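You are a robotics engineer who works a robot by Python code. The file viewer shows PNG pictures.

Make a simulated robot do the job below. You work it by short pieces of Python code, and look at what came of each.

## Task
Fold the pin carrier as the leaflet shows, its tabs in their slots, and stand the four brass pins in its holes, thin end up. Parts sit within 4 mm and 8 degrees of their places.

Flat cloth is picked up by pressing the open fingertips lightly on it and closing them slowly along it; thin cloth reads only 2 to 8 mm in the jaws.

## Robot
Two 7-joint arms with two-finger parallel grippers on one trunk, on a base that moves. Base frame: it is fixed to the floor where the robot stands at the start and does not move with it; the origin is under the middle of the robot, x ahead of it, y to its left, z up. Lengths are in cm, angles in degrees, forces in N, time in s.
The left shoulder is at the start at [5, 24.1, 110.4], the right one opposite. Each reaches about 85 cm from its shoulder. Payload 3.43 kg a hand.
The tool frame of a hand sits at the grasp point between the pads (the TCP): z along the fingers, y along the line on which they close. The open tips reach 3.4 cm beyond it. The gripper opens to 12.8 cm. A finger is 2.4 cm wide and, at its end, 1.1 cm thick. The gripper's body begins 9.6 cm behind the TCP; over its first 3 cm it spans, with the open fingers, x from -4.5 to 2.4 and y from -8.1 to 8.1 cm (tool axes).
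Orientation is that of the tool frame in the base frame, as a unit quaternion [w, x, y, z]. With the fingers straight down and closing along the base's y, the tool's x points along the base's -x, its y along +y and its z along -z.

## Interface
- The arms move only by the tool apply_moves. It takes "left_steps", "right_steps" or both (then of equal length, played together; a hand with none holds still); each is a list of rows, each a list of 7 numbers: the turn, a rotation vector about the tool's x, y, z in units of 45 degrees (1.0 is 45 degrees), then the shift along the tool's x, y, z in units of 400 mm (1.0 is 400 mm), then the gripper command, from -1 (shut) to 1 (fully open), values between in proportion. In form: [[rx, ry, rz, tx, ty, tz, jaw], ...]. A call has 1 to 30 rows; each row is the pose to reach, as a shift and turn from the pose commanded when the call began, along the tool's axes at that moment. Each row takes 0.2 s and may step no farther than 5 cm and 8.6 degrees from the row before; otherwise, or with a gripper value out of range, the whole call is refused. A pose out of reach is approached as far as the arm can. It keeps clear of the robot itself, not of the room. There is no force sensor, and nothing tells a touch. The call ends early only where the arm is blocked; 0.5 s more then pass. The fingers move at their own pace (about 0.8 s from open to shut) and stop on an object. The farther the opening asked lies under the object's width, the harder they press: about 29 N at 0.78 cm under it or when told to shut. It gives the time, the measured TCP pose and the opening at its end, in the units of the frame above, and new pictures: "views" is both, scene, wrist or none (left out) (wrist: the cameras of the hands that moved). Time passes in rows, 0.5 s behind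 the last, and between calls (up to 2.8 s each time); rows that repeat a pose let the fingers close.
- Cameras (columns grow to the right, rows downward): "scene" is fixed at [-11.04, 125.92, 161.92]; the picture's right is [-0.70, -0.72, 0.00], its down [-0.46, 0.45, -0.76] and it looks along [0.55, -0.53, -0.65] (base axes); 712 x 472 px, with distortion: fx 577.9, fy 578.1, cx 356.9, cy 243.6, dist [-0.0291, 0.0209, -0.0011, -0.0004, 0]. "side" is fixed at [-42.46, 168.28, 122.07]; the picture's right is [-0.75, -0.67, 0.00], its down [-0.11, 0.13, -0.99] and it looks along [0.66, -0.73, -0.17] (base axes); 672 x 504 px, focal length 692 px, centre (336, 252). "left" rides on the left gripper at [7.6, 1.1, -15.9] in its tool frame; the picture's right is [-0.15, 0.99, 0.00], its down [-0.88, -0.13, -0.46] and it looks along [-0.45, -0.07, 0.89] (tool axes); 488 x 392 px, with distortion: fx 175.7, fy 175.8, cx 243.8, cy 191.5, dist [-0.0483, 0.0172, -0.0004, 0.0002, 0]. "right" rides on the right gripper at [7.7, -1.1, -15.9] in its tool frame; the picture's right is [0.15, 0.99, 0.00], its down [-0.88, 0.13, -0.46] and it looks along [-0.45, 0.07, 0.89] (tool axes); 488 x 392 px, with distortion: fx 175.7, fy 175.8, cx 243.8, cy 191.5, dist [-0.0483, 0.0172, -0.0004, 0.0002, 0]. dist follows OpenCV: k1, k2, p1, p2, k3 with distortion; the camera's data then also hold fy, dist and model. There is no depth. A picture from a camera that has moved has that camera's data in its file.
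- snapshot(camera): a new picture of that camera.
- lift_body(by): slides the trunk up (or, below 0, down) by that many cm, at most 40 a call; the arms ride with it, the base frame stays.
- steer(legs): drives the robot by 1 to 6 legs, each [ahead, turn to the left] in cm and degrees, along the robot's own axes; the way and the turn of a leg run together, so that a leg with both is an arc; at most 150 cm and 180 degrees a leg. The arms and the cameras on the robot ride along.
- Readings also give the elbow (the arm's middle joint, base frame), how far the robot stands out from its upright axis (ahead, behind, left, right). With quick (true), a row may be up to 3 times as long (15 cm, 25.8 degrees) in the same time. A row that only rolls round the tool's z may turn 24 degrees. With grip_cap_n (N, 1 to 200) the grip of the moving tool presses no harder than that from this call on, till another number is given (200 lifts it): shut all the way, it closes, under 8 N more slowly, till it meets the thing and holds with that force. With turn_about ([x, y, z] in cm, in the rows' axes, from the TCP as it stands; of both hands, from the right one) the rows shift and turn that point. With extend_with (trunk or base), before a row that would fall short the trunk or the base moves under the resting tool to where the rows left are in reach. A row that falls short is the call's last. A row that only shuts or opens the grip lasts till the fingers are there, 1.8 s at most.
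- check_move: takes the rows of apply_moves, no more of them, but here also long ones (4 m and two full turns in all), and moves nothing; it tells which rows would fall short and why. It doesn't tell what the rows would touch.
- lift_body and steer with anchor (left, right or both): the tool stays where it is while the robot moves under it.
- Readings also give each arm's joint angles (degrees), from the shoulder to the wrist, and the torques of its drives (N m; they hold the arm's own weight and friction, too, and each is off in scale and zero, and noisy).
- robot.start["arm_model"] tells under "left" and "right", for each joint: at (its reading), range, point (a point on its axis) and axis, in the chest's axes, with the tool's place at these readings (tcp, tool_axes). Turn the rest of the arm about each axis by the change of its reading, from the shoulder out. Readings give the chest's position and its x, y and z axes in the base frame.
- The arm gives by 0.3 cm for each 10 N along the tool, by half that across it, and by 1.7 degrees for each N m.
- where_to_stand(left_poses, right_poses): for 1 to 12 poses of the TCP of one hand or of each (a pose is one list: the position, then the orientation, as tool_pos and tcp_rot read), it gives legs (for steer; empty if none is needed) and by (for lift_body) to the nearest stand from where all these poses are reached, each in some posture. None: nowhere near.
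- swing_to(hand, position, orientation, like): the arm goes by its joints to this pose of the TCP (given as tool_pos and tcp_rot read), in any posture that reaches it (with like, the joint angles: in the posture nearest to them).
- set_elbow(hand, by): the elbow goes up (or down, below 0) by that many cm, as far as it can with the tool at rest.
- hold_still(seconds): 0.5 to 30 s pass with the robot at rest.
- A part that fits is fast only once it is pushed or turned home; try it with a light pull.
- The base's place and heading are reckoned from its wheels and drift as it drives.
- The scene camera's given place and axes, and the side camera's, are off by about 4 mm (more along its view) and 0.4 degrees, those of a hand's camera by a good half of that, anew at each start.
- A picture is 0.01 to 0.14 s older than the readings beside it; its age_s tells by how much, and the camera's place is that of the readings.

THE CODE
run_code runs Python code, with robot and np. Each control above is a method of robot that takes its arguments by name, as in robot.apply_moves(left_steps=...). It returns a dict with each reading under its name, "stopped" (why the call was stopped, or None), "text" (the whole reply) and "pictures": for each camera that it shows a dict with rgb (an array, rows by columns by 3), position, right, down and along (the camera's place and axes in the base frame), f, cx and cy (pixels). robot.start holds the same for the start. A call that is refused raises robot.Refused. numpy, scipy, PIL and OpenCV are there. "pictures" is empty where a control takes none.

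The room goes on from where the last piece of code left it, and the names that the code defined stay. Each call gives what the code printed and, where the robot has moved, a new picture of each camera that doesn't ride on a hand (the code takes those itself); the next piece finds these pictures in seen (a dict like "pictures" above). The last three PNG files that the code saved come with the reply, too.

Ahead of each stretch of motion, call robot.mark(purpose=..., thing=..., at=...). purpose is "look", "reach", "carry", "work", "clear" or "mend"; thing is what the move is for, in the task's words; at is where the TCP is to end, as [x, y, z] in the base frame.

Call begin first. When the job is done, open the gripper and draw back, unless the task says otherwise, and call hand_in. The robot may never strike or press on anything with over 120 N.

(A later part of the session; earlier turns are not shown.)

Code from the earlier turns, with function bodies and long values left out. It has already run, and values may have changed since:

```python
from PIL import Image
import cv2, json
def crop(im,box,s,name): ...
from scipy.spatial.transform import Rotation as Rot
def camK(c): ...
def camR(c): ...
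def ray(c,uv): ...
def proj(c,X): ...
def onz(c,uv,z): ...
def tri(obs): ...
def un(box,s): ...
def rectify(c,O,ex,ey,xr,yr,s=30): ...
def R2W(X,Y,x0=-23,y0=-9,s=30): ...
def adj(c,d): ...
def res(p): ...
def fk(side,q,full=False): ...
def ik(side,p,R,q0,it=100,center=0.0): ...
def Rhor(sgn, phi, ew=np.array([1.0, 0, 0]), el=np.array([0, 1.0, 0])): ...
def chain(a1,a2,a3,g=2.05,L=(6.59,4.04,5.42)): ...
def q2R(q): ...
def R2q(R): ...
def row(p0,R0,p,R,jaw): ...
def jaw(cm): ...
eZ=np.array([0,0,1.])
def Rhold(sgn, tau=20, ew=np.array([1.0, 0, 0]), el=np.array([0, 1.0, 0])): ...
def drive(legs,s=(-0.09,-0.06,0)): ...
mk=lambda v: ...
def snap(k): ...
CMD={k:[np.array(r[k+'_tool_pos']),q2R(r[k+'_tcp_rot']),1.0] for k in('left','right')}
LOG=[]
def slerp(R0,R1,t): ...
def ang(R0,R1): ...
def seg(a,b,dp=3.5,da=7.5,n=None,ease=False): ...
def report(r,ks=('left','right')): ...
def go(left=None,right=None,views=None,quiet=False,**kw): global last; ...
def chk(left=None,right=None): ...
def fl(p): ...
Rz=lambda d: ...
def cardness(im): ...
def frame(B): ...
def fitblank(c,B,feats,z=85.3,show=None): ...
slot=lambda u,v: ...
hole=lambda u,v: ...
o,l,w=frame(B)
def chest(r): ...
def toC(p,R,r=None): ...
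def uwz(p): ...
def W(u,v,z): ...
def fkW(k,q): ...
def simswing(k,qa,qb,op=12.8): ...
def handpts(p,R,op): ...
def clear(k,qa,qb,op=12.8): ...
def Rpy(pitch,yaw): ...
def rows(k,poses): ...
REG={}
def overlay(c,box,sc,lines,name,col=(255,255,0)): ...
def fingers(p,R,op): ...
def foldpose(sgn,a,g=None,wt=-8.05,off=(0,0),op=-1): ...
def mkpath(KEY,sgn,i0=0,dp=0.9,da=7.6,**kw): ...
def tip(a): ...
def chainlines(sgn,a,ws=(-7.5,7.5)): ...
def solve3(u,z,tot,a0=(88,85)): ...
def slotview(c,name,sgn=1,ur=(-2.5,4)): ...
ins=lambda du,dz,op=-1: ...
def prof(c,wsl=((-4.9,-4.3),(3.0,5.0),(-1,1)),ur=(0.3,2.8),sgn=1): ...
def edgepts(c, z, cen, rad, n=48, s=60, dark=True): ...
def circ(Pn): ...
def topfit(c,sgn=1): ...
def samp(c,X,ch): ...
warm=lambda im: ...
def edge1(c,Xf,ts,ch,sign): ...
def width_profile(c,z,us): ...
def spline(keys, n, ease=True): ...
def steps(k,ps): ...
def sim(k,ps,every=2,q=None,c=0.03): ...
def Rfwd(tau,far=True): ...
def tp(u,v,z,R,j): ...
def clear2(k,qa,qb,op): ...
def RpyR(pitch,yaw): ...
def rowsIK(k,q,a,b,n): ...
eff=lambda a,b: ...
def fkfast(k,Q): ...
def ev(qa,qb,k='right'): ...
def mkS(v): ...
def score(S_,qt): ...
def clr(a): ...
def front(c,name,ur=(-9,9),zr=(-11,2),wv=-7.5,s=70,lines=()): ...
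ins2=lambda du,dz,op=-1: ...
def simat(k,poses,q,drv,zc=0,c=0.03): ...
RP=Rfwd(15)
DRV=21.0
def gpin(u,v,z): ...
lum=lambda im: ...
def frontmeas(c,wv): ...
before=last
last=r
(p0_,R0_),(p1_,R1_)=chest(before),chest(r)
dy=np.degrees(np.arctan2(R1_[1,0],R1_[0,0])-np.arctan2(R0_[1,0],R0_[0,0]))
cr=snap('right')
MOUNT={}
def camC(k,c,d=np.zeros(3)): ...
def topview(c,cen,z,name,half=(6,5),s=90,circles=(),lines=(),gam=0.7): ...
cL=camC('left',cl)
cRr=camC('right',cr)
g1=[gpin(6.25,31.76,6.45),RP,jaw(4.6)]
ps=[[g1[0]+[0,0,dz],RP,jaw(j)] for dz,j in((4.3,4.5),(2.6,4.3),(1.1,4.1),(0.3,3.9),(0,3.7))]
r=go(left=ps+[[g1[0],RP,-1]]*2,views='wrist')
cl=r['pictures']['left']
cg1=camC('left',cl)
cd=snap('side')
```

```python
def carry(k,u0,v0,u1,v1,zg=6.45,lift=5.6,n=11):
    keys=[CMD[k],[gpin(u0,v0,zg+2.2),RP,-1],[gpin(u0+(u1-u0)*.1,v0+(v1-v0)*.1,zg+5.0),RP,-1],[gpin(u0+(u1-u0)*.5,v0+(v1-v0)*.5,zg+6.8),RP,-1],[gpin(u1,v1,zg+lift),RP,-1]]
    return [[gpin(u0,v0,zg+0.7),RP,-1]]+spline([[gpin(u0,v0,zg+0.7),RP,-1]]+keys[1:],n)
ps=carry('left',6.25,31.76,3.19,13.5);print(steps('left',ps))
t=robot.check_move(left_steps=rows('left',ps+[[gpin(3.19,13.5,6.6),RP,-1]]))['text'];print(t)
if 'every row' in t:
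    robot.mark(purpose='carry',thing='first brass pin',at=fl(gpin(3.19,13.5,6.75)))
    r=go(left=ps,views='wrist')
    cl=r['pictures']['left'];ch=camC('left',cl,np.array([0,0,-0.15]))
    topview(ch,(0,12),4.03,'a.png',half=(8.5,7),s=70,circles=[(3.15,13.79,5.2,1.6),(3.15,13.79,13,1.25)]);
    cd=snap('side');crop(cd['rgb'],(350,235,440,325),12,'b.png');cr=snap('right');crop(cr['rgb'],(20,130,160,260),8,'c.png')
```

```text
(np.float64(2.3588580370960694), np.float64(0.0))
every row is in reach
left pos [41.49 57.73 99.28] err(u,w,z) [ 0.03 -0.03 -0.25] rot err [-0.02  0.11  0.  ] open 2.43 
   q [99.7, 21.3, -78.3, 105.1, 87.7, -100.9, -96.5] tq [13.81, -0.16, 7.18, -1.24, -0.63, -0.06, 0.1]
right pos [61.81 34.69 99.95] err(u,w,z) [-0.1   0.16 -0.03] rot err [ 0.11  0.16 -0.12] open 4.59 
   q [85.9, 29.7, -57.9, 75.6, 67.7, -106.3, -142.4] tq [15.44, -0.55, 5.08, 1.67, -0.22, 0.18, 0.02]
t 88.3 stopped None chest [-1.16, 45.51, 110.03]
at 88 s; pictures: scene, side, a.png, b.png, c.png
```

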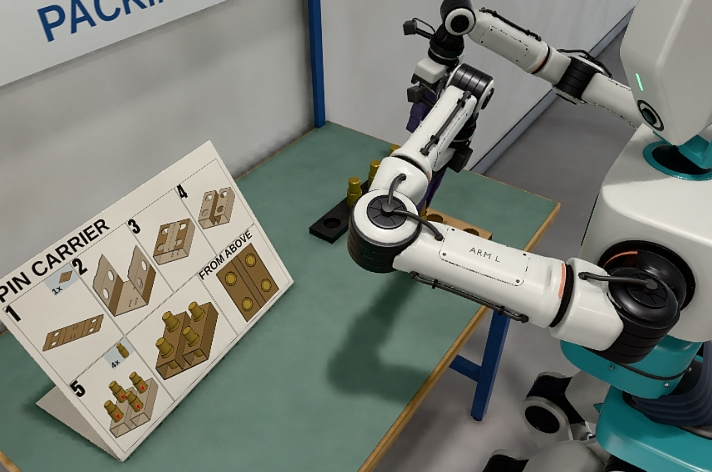

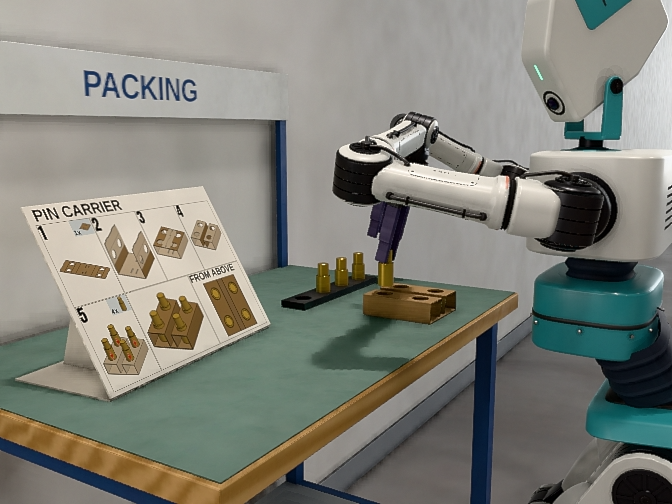

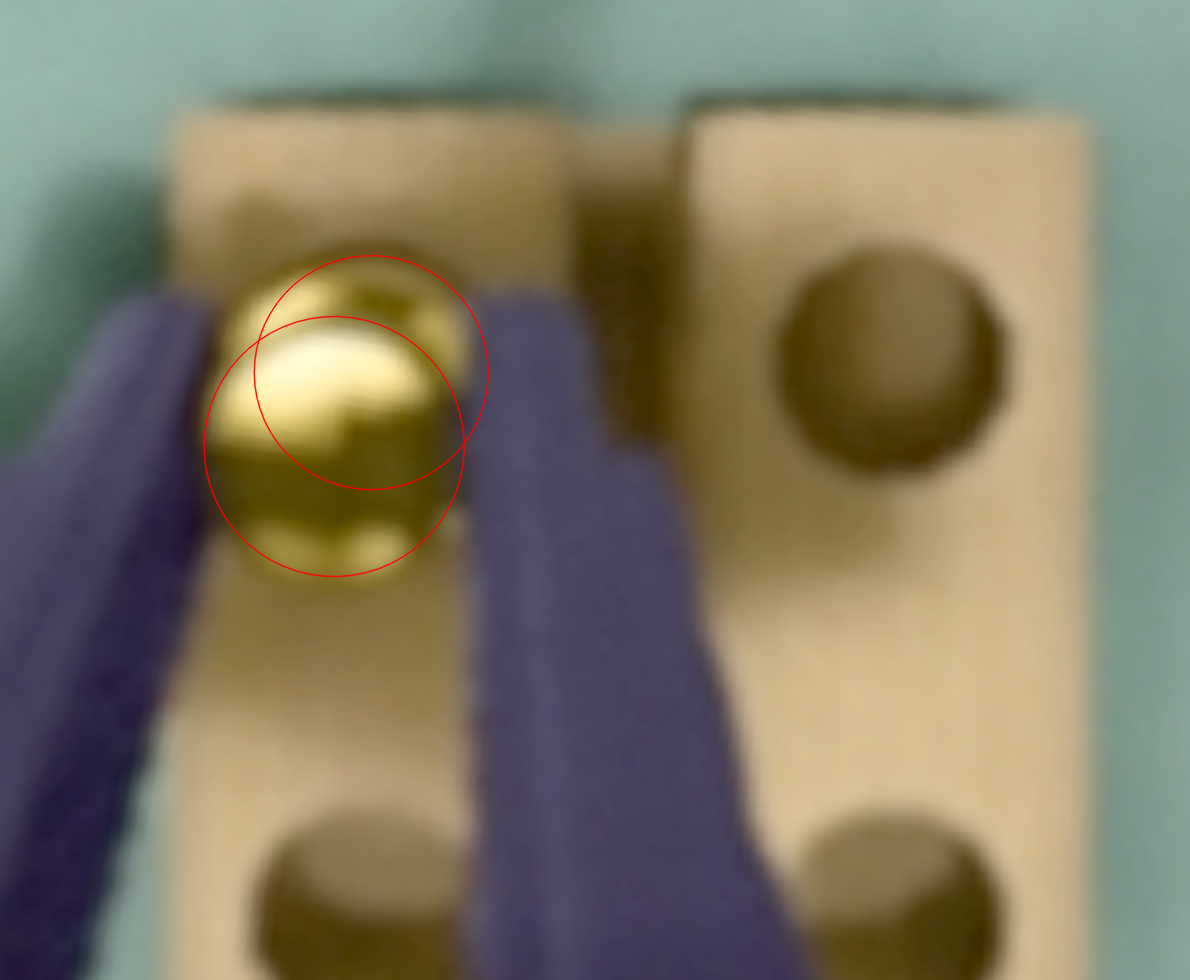

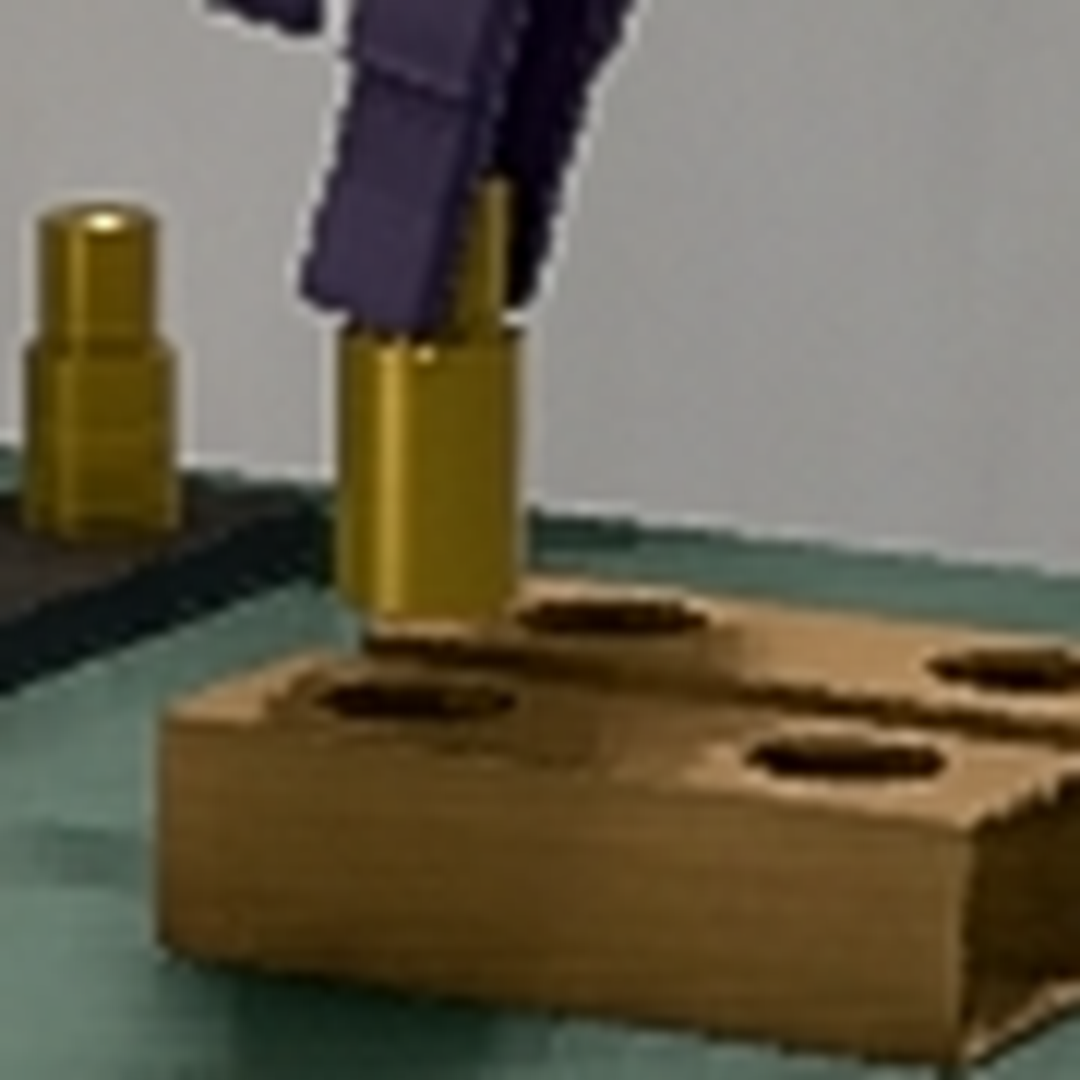

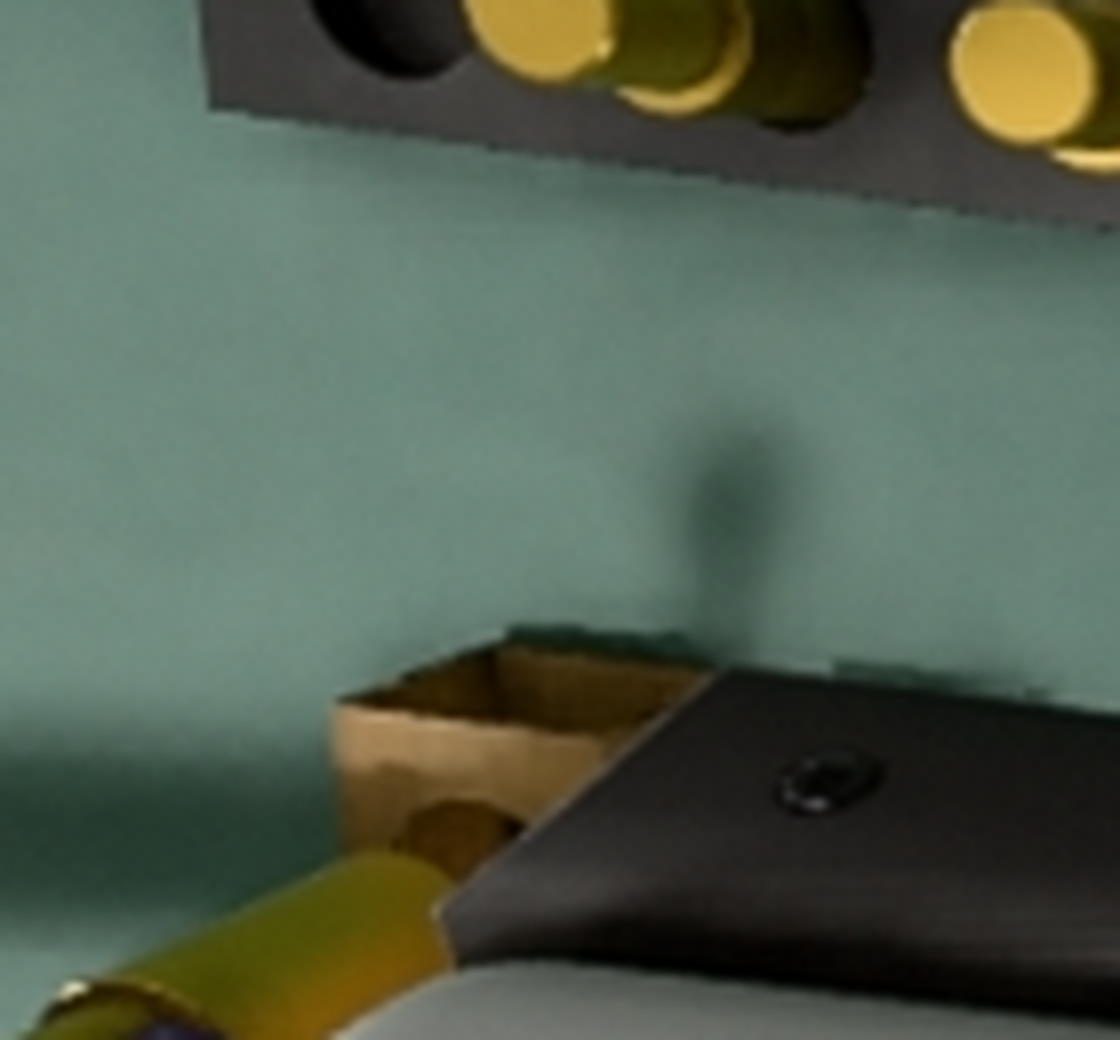

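```python
def sideview(cd,cen,name='b.png',zr=(3,9.5)):
    c=adj(cd,REG['side']);X0=W(cen[0],cen[1],0);v=X0-c['position'];v[2]=0;v/=np.linalg.norm(v);e=np.cross(v,eZ)
    im=rectify(c,X0,e,-eZ,(-3.5,3.5),(-zr[1],-zr[0]),150);im=(255*(im/255.)**0.7).astype(np.uint8)
    for x in(-1.7,0,1.7): im[::6,int((3.5+x)*150)]=(255,0,0)
    Image.fromarray(im).save(name)
    return c,X0,e
def sidemeas(cd,cen,zb):
    c,X0,e=sideview(cd,cen)
    yel=lambda im:(im[...,0]+im[...,1])/2-im[...,2]
    for z in zb+np.array([0.9,1.6,2.4,3.4]):
        a=np.mean([edge1(c,lambda t:X0+t*e+(z+d)*eZ,np.arange(-2.4,-0.8,0.01),yel,1) for d in(-.3,-.1,.1,.3)]);b=np.mean([edge1(c,lambda t:X0+t*e+(z+d)*eZ,np.arange(0.8,2.4,0.01),yel,-1) for d in(-.3,-.1,.1,.3)])
        print('pin z',round(z,1),'mid %.2f width %.2f'%((a+b)/2,b-a))
    T=np.arange(-2.4,2.4,0.02);g=np.array([samp(c,np.array([X0+t*e+z*eZ for t in T]),lum) for z in np.arange(3.6,4.5,0.03)])
    lo=np.percentile(g,8);hi=np.percentile(g,70);m=g<lo+0.3*(hi-lo);print('hole mid %.2f'%((m*T).sum()/m.sum()),'dir(u,w)',np.round([e@l,e@w],2))
sidemeas(cd,(3.4,13.6),5.55)
print([circ(edgepts(ch,4.03,p_,1.7)) for p_ in((-4.26,13.84),)])
```

```text
pin z 6.4 mid 0.19 width 2.99
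pin z 7.2 mid 0.19 width 2.98
pin z 8.0 mid 0.14 width 2.87
pin z 9.0 mid 0.13 width 2.87
hole mid -0.21 dir(u,w) [-0.46 -0.89]
[array([-4.25, 13.84,  1.7 ])]
at 88 s; pictures: b.png
```

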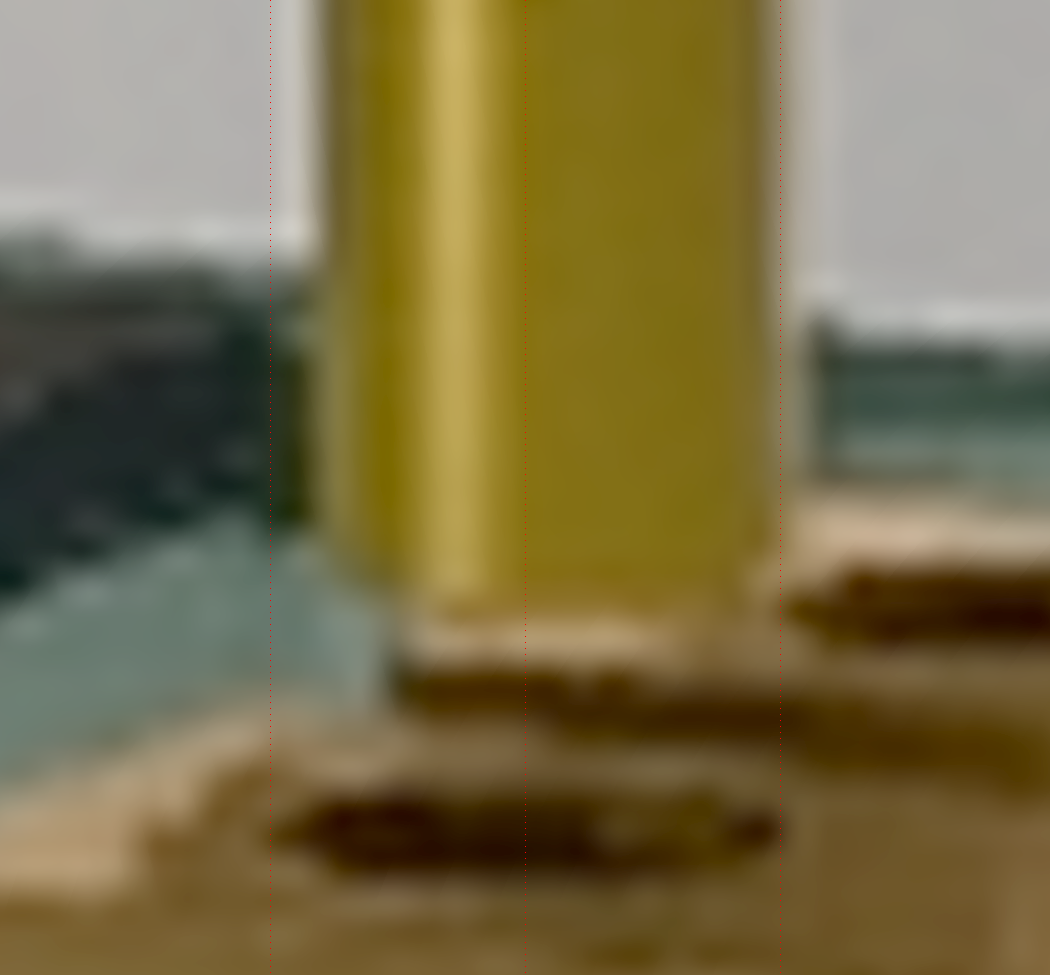

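```python
tu,tv=3.17,13.68
r=go(left=[[gpin(tu,tv,z),RP,-1] for z in(11.4,10.8,10.3,9.9,9.65)])
cd=snap('side');sideview(cd,(3.4,13.6));
```

```text
left pos [41.72 57.65 96.96] err(u,w,z) [-0.07 -0.   -0.17] rot err [-0.02  0.13 -0.11] open 2.43 
   q [98.3, 21.8, -80.7, 106.2, 85.8, -98.4, -96.0] tq [14.56, 0.19, 7.57, -0.74, -0.73, -0.06, 0.1]
right pos [61.8  34.69 99.95] err(u,w,z) [-0.1   0.15 -0.03] rot err [ 0.11  0.16 -0.12] open 4.59 
   q [86.0, 29.7, -57.8, 75.5, 67.8, -106.5, -142.4] tq [15.32, 0.15, 5.27, 1.46, -0.12, 0.11, -0.06]
t 89.5 stopped None chest [-1.26, 45.64, 109.85]
at 90 s; pictures: scene, side, b.png
```

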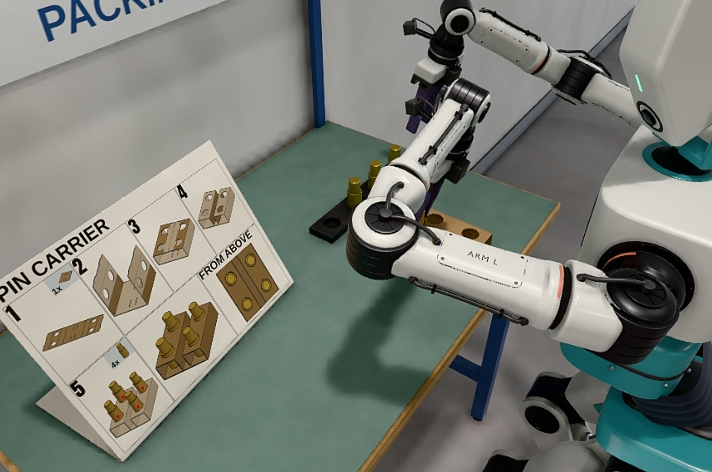

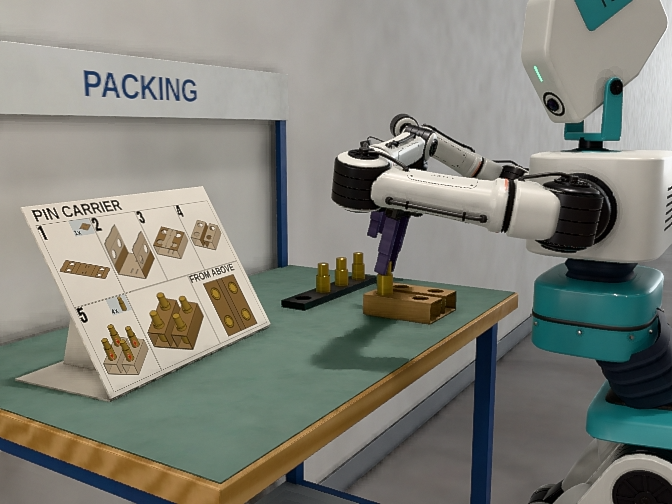

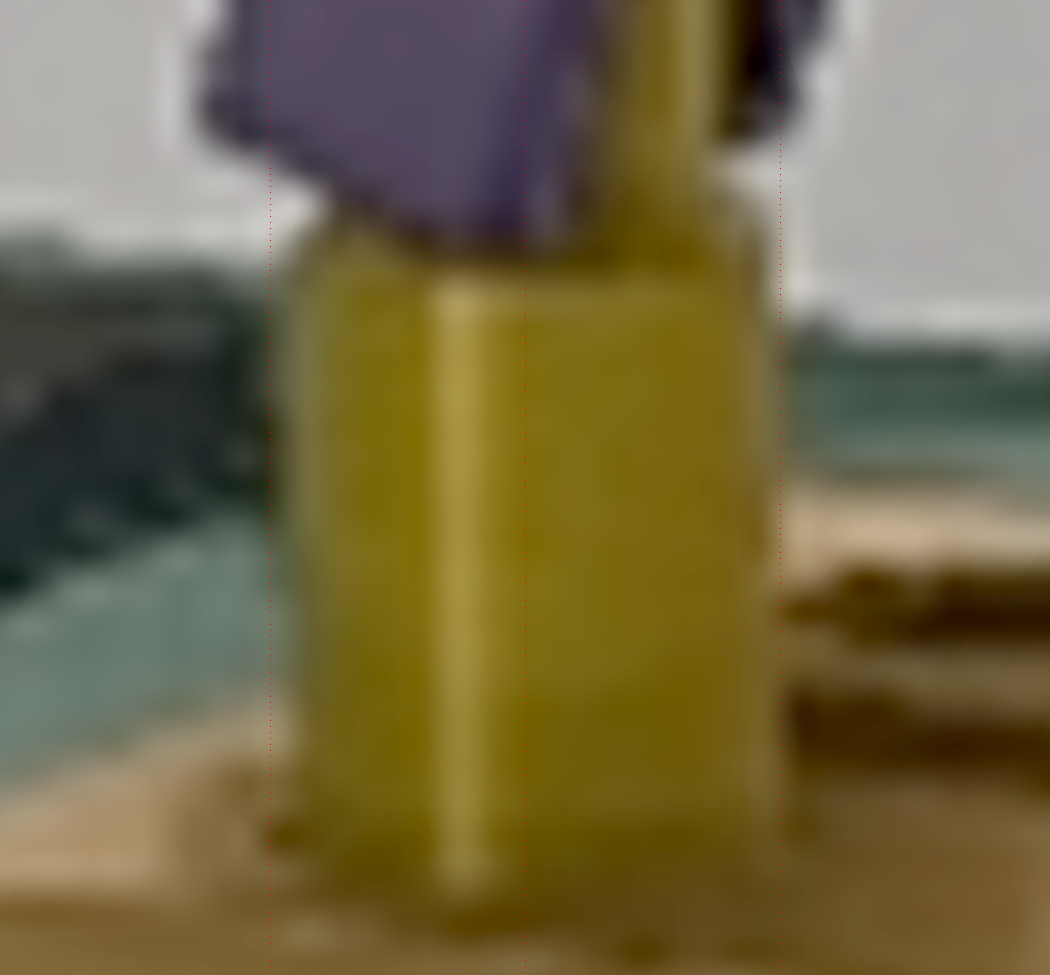

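```python
r=go(left=[[gpin(tu,tv,z),RP,-1] for z in(8.8,7.8,7.0,6.55,6.28)])
cd=snap('side');sideview(cd,(3.4,13.6));
```

```text
left pos [41.54 57.86 93.76] err(u,w,z) [ 0.17 -0.14 -0.  ] rot err [-0.02  0.11  0.  ] open 2.43 
   q [95.0, 22.4, -83.1, 108.0, 82.0, -95.9, -95.0] tq [13.61, -0.23, 7.25, -0.34, -0.67, -0.09, 0.06]
right pos [61.8  34.68 99.95] err(u,w,z) [-0.11  0.15 -0.03] rot err [ 0.11  0.16 -0.12] open 4.59 
   q [86.0, 29.7, -57.8, 75.5, 67.8, -106.5, -142.4] tq [15.81, -0.13, 5.07, 1.78, -0.21, 0.16, -0.06]
t 91.0 stopped None chest [-1.26, 45.64, 109.85]
at 91 s; pictures: scene, side, b.png
```

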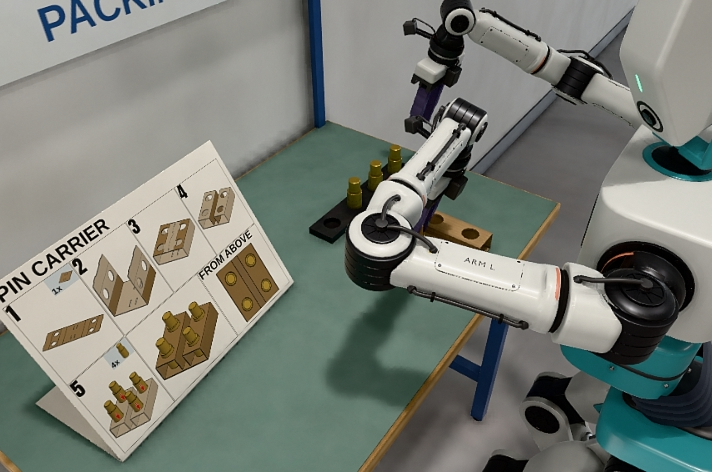

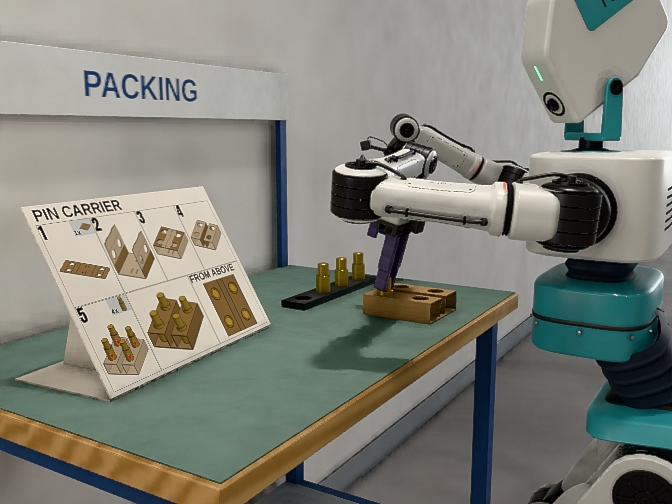

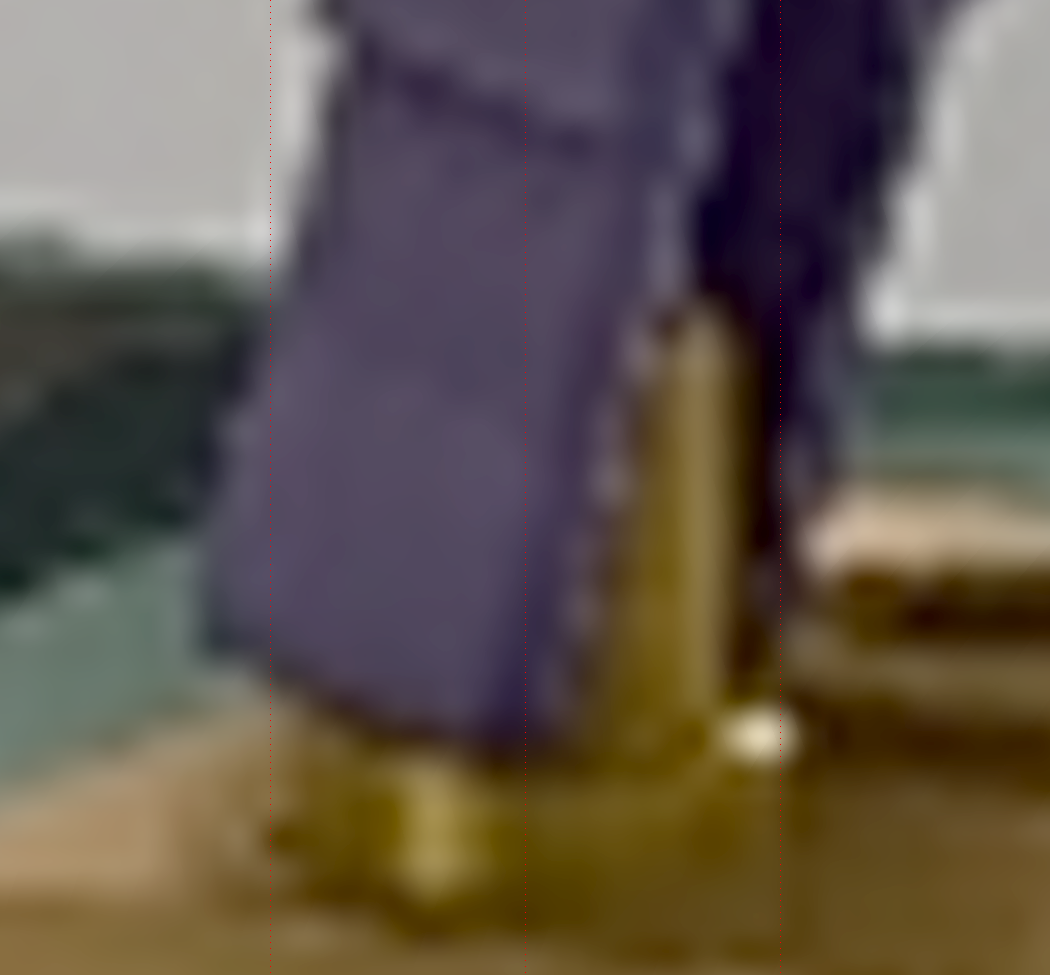

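```python
def release(k,u,v,z=6.28):
    return [[gpin(u,v,z),RP,jaw(3.9)],[gpin(u,v,z+0.1),RP,jaw(3.9)],[gpin(u,v,z+1.2),RP,jaw(4.0)]]
def topin(a,u0,v0,u1,v1):
    return spline([a,[gpin(u0,v0,10.0),RP,jaw(4.3)],[gpin(u0+(u1-u0)*.15,v0+(v1-v0)*.15,11.6),RP,jaw(4.4)],[gpin(u0+(u1-u0)*.75,v0+(v1-v0)*.75,11.9),RP,jaw(4.4)],[gpin(u1,v1,10.6),RP,jaw(4.4)]],10)
rl=release('left',tu,tv);ps=topin(rl[-1],tu,tv,-1.8,31.8)
t=robot.check_move(left_steps=rows('left',rl+ps+[[gpin(-1.8,31.8,6.45),RP,0]]))['text'];print(t)
if 'every row' in t:
    robot.mark(purpose='clear',thing='first brass pin',at=fl(rl[-1][0]))
    go(left=rl[:2],quiet=True)
    robot.mark(purpose='reach',thing='second brass pin',at=fl(gpin(-1.8,31.8,6.45)))
    r=go(left=rl[2:]+ps,views='wrist')
    cl=r['pictures']['left'];c_=camC('left',cl)
    topview(c_,(-1.8,32),7.5,'a.png',half=(4.5,4),s=130,lines=fingers(CMD['left'][0],CMD['left'][1],4.4),circles=[(-1.84,32.09,7.5,1.25),(-1.84,32.09,4.7,1.6),(-1.84,32.09,1.05,1.6)]);
    cd=snap('side');crop(cd['rgb'],(350,255,470,330),10,'b.png')
```

```text
every row is in reach
left pos [60.46 56.32 98.08] err(u,w,z) [ 0.16  0.06 -0.  ] rot err [0.09 0.24 0.02] open 4.34 
   q [98.3, -3.0, -82.0, 44.9, 79.2, -91.3, -132.3] tq [16.13, 1.32, 4.32, 0.37, -0.42, 0.11, 0.14]
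right pos [61.79 34.67 99.96] err(u,w,z) [-0.12  0.13 -0.02] rot err [ 0.11  0.16 -0.12] open 4.59 
   q [85.6, 29.8, -57.9, 75.8, 67.7, -106.2, -142.3] tq [15.8, -0.29, 5.32, 1.67, -0.11, 0.29, -0.11]
t 94.5 stopped None chest [-1.04, 45.48, 110.39]
at 95 s; pictures: scene, side, a.png, b.png
```

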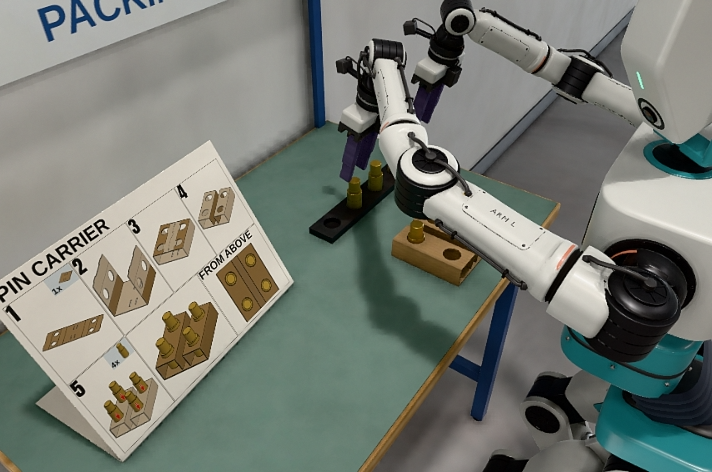

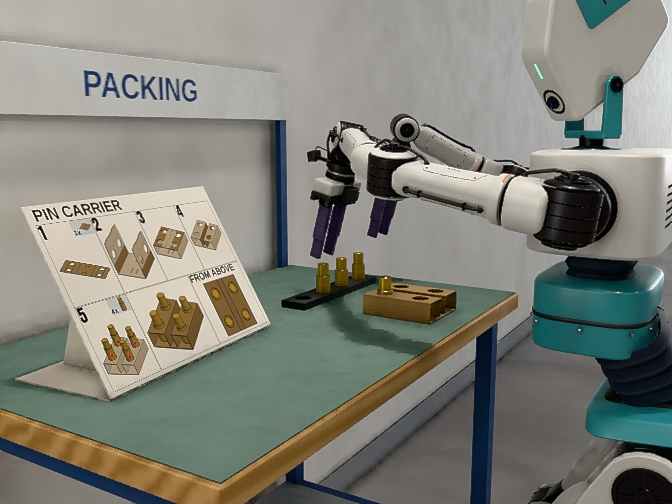

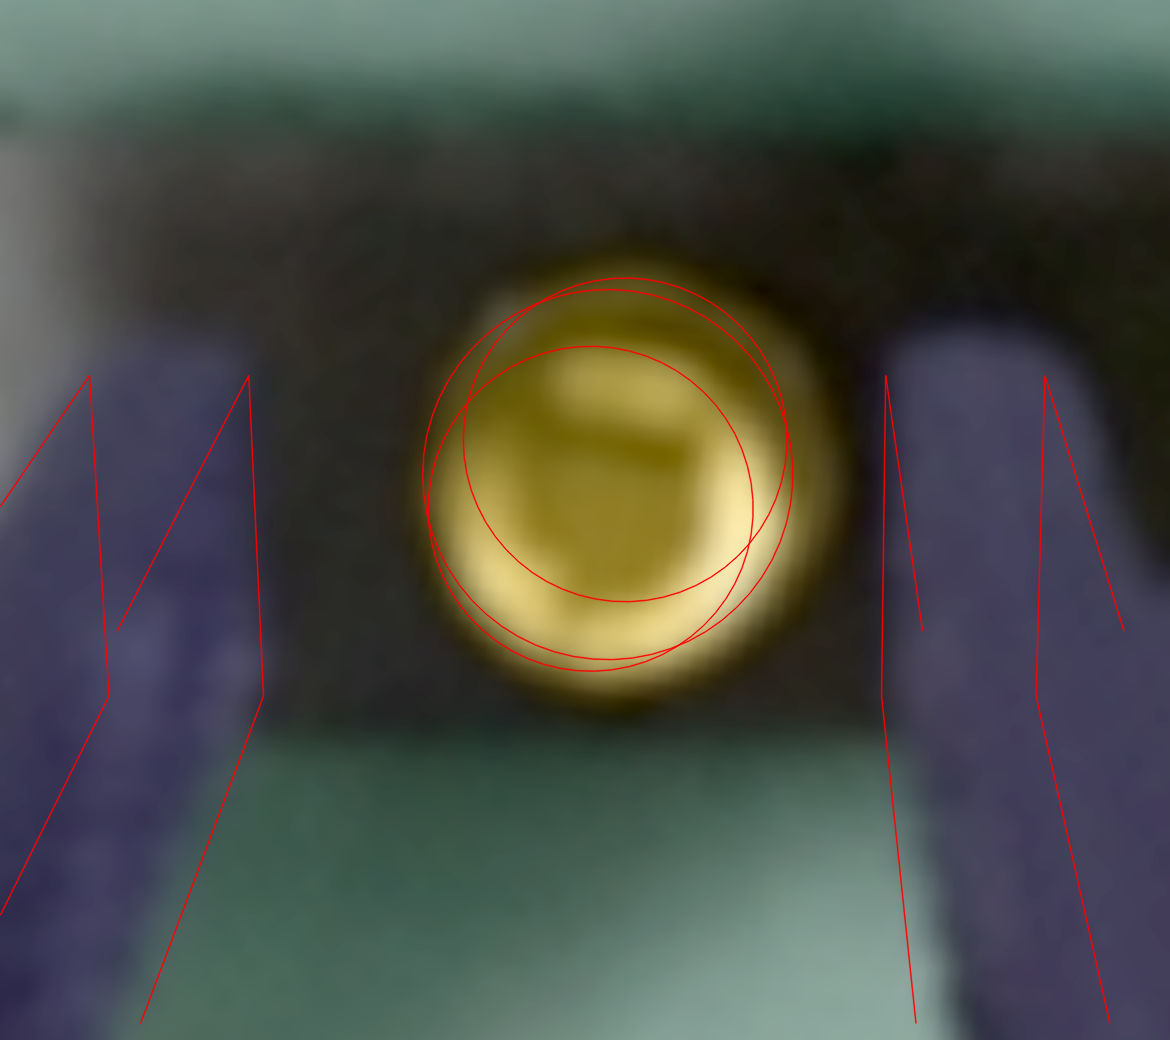

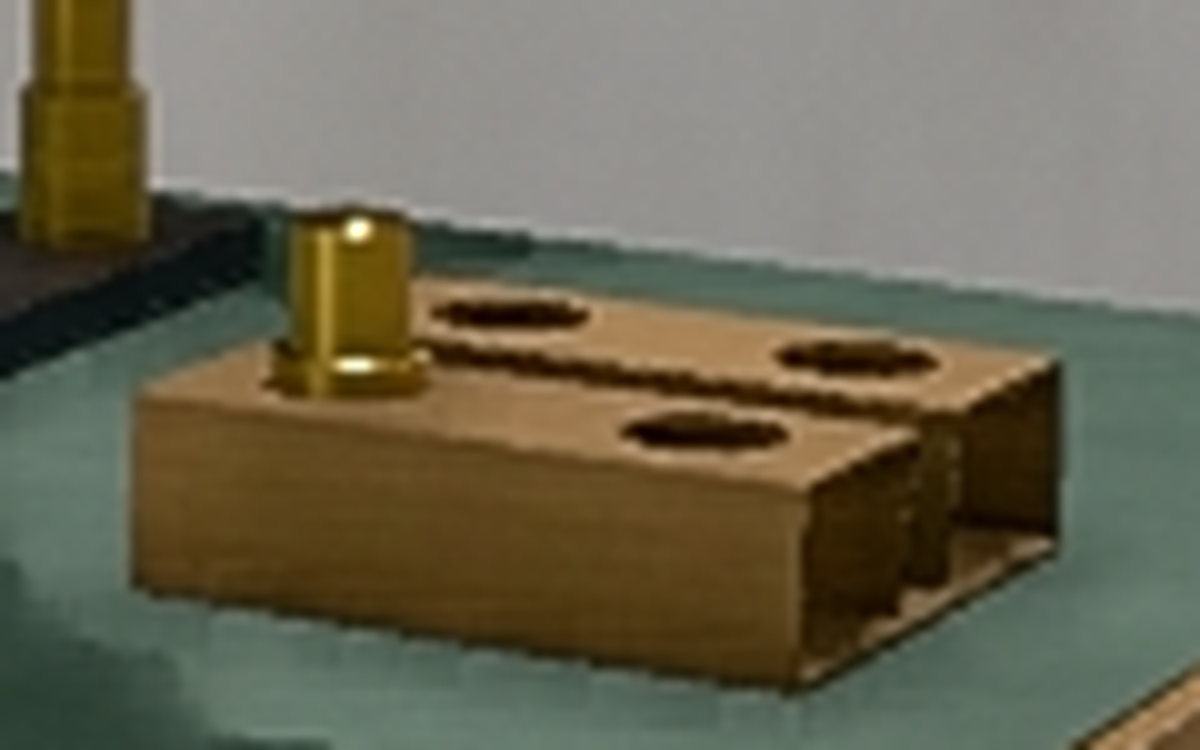

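```python
def grip(k,u,v):
    g=gpin(u,v,6.45)
    return [[g+[0,0,dz],RP,jaw(j)] for dz,j in((2.9,4.3),(1.3,4.1),(0.3,3.9),(0,3.7))]+[[g,RP,-1]]*2
def carry2(u0,v0,u1,v1,n=14):
    a=[gpin(u0,v0,7.15),RP,-1]
    return [a]+spline([a,[gpin(u0,v0,8.7),RP,-1],[gpin(u0+(u1-u0)*.04,v0-2.5,12.0),RP,-1],[gpin(u0+(u1-u0)*.3,19,15.3),RP,-1],[gpin(u0+(u1-u0)*.7,v1+4.5,15.2),RP,-1],[gpin(u1,v1,12.0),RP,-1]],n)
u0,v0=-1.93,31.76;tu,tv=3.25,5.6
ps=carry2(u0,v0,tu,tv)
t=robot.check_move(left_steps=rows('left',grip('left',u0,v0)+ps+[[gpin(tu,tv,6.3),RP,-1]]))['text'];print(t)
if 'every row' in t:
    r=go(left=grip('left',u0,v0),quiet=True);print(r['left_opening'])
    if 2.2<r['left_opening']<2.7:
        robot.mark(purpose='carry',thing='second brass pin',at=fl(gpin(tu,tv,6.3)))
        r=go(left=ps,views='wrist')
        cl=r['pictures']['left'];ch=camC('left',cl,np.array([0,0,-0.15]))
        topview(ch,(0,9),4.03,'a.png',half=(8.5,9),s=65,circles=[(tu-0.04,tv+0.23,5.5,1.6),(tu-0.04,tv+0.23,13,1.25),(tu-0.04,tv+0.23,4.03,1.72)]);
        cd=snap('side');sideview(cd,(3.45,5.55));print(circ(edgepts(ch,4.03,(-4.26,13.84),1.7)))
```

```text
every row is in reach
2.43
left pos [33.74 56.48 99.36] err(u,w,z) [ 0.16  0.02 -0.12] rot err [-0.02  0.13 -0.11] open 2.43 
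   q [104.3, 22.4, -79.1, 119.7, 94.8, -99.8, -81.9] tq [12.36, 0.1, 6.33, -1.94, -0.66, -0.29, 0.08]
right pos [61.8  34.67 99.94] err(u,w,z) [-0.12  0.14 -0.04] rot err [ 0.11  0.16 -0.12] open 4.59 
   q [85.7, 29.8, -57.9, 75.7, 67.7, -106.2, -142.4] tq [15.73, -0.46, 4.78, 1.92, -0.12, 0.13, -0.04]
t 99.9 stopped None chest [-1.1, 45.44, 110.17]
[-4.28 13.86  1.69]
at 100 s; pictures: scene, side, a.png, b.png
```

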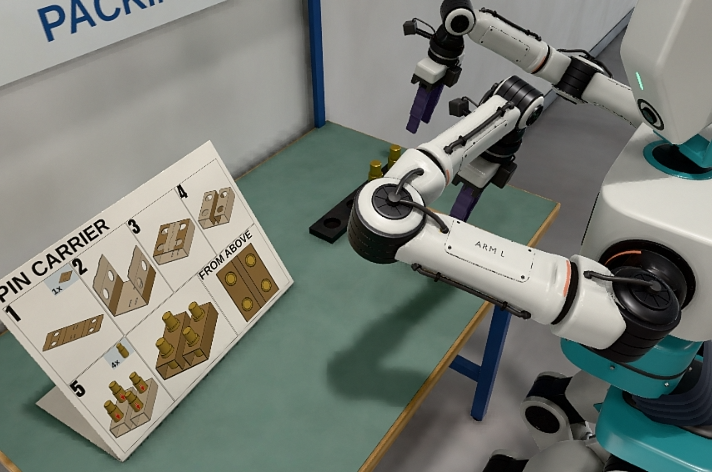

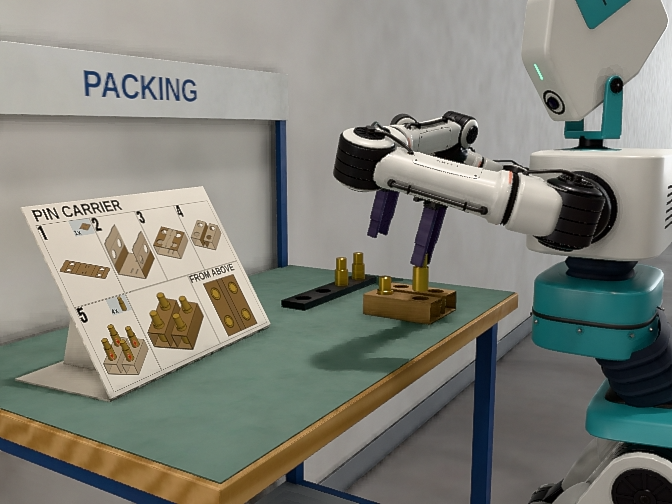

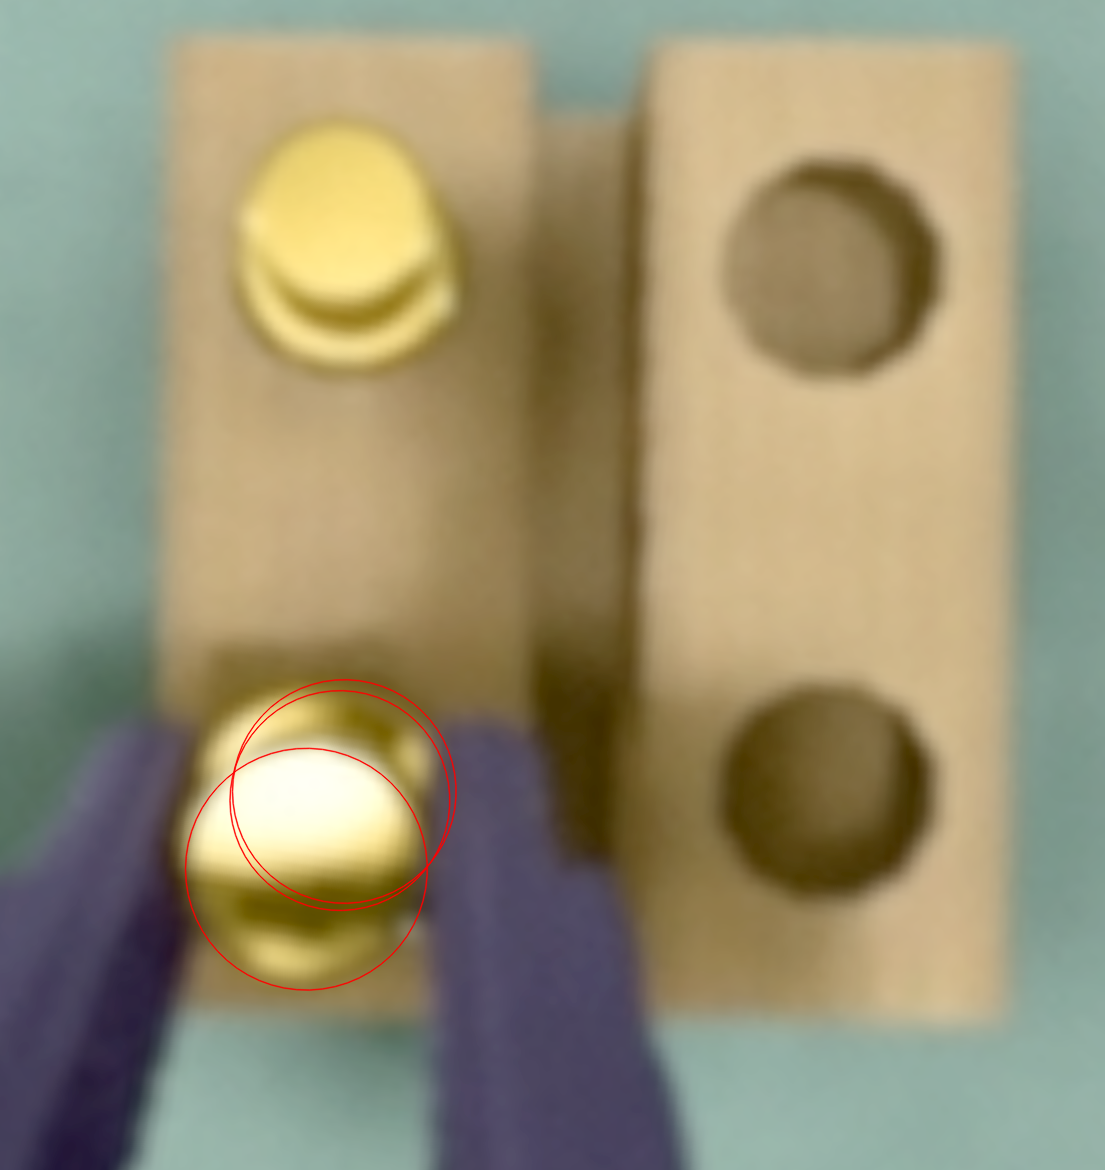

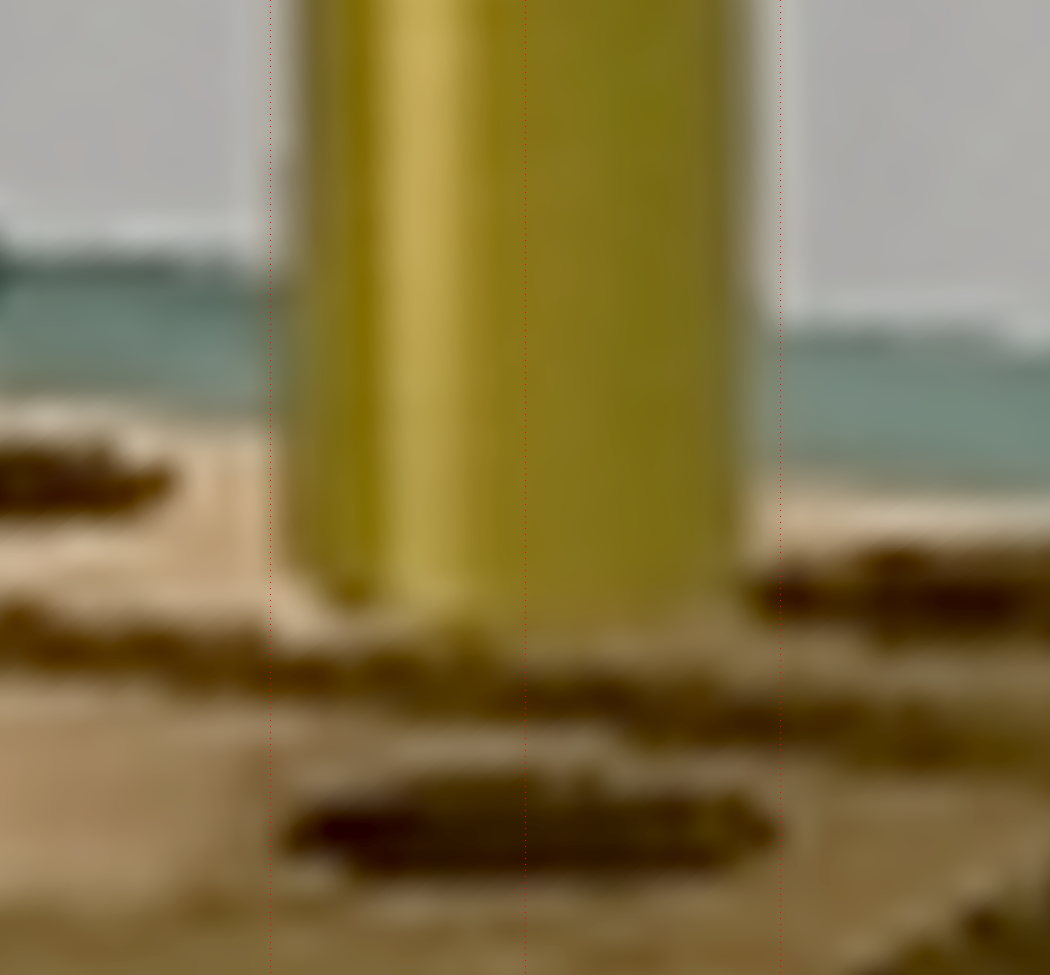

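```python
tu,tv=3.25,5.5
r=go(left=[[gpin(tu,tv,z),RP,-1] for z in(11.4,10.8,10.3,9.9,9.65)])
cd=snap('side');sideview(cd,(3.45,5.55));
```

```text
left pos [33.73 56.36 97.11] err(u,w,z) [ 0.05  0.09 -0.02] rot err [-0.02  0.13 -0.11] open 2.43 
   q [101.9, 22.5, -81.4, 121.6, 91.5, -98.1, -80.7] tq [12.29, -0.04, 6.83, -1.36, -0.74, -0.23, 0.1]
right pos [61.8  34.69 99.95] err(u,w,z) [-0.1   0.15 -0.03] rot err [ 0.11  0.16 -0.12] open 4.59 
   q [85.7, 29.8, -57.9, 75.7, 67.7, -106.2, -142.4] tq [15.85, -0.19, 5.26, 1.29, -0.22, 0.2, -0.05]
t 101.2 stopped None chest [-1.1, 45.45, 110.17]
at 101 s; pictures: scene, side, b.png
```

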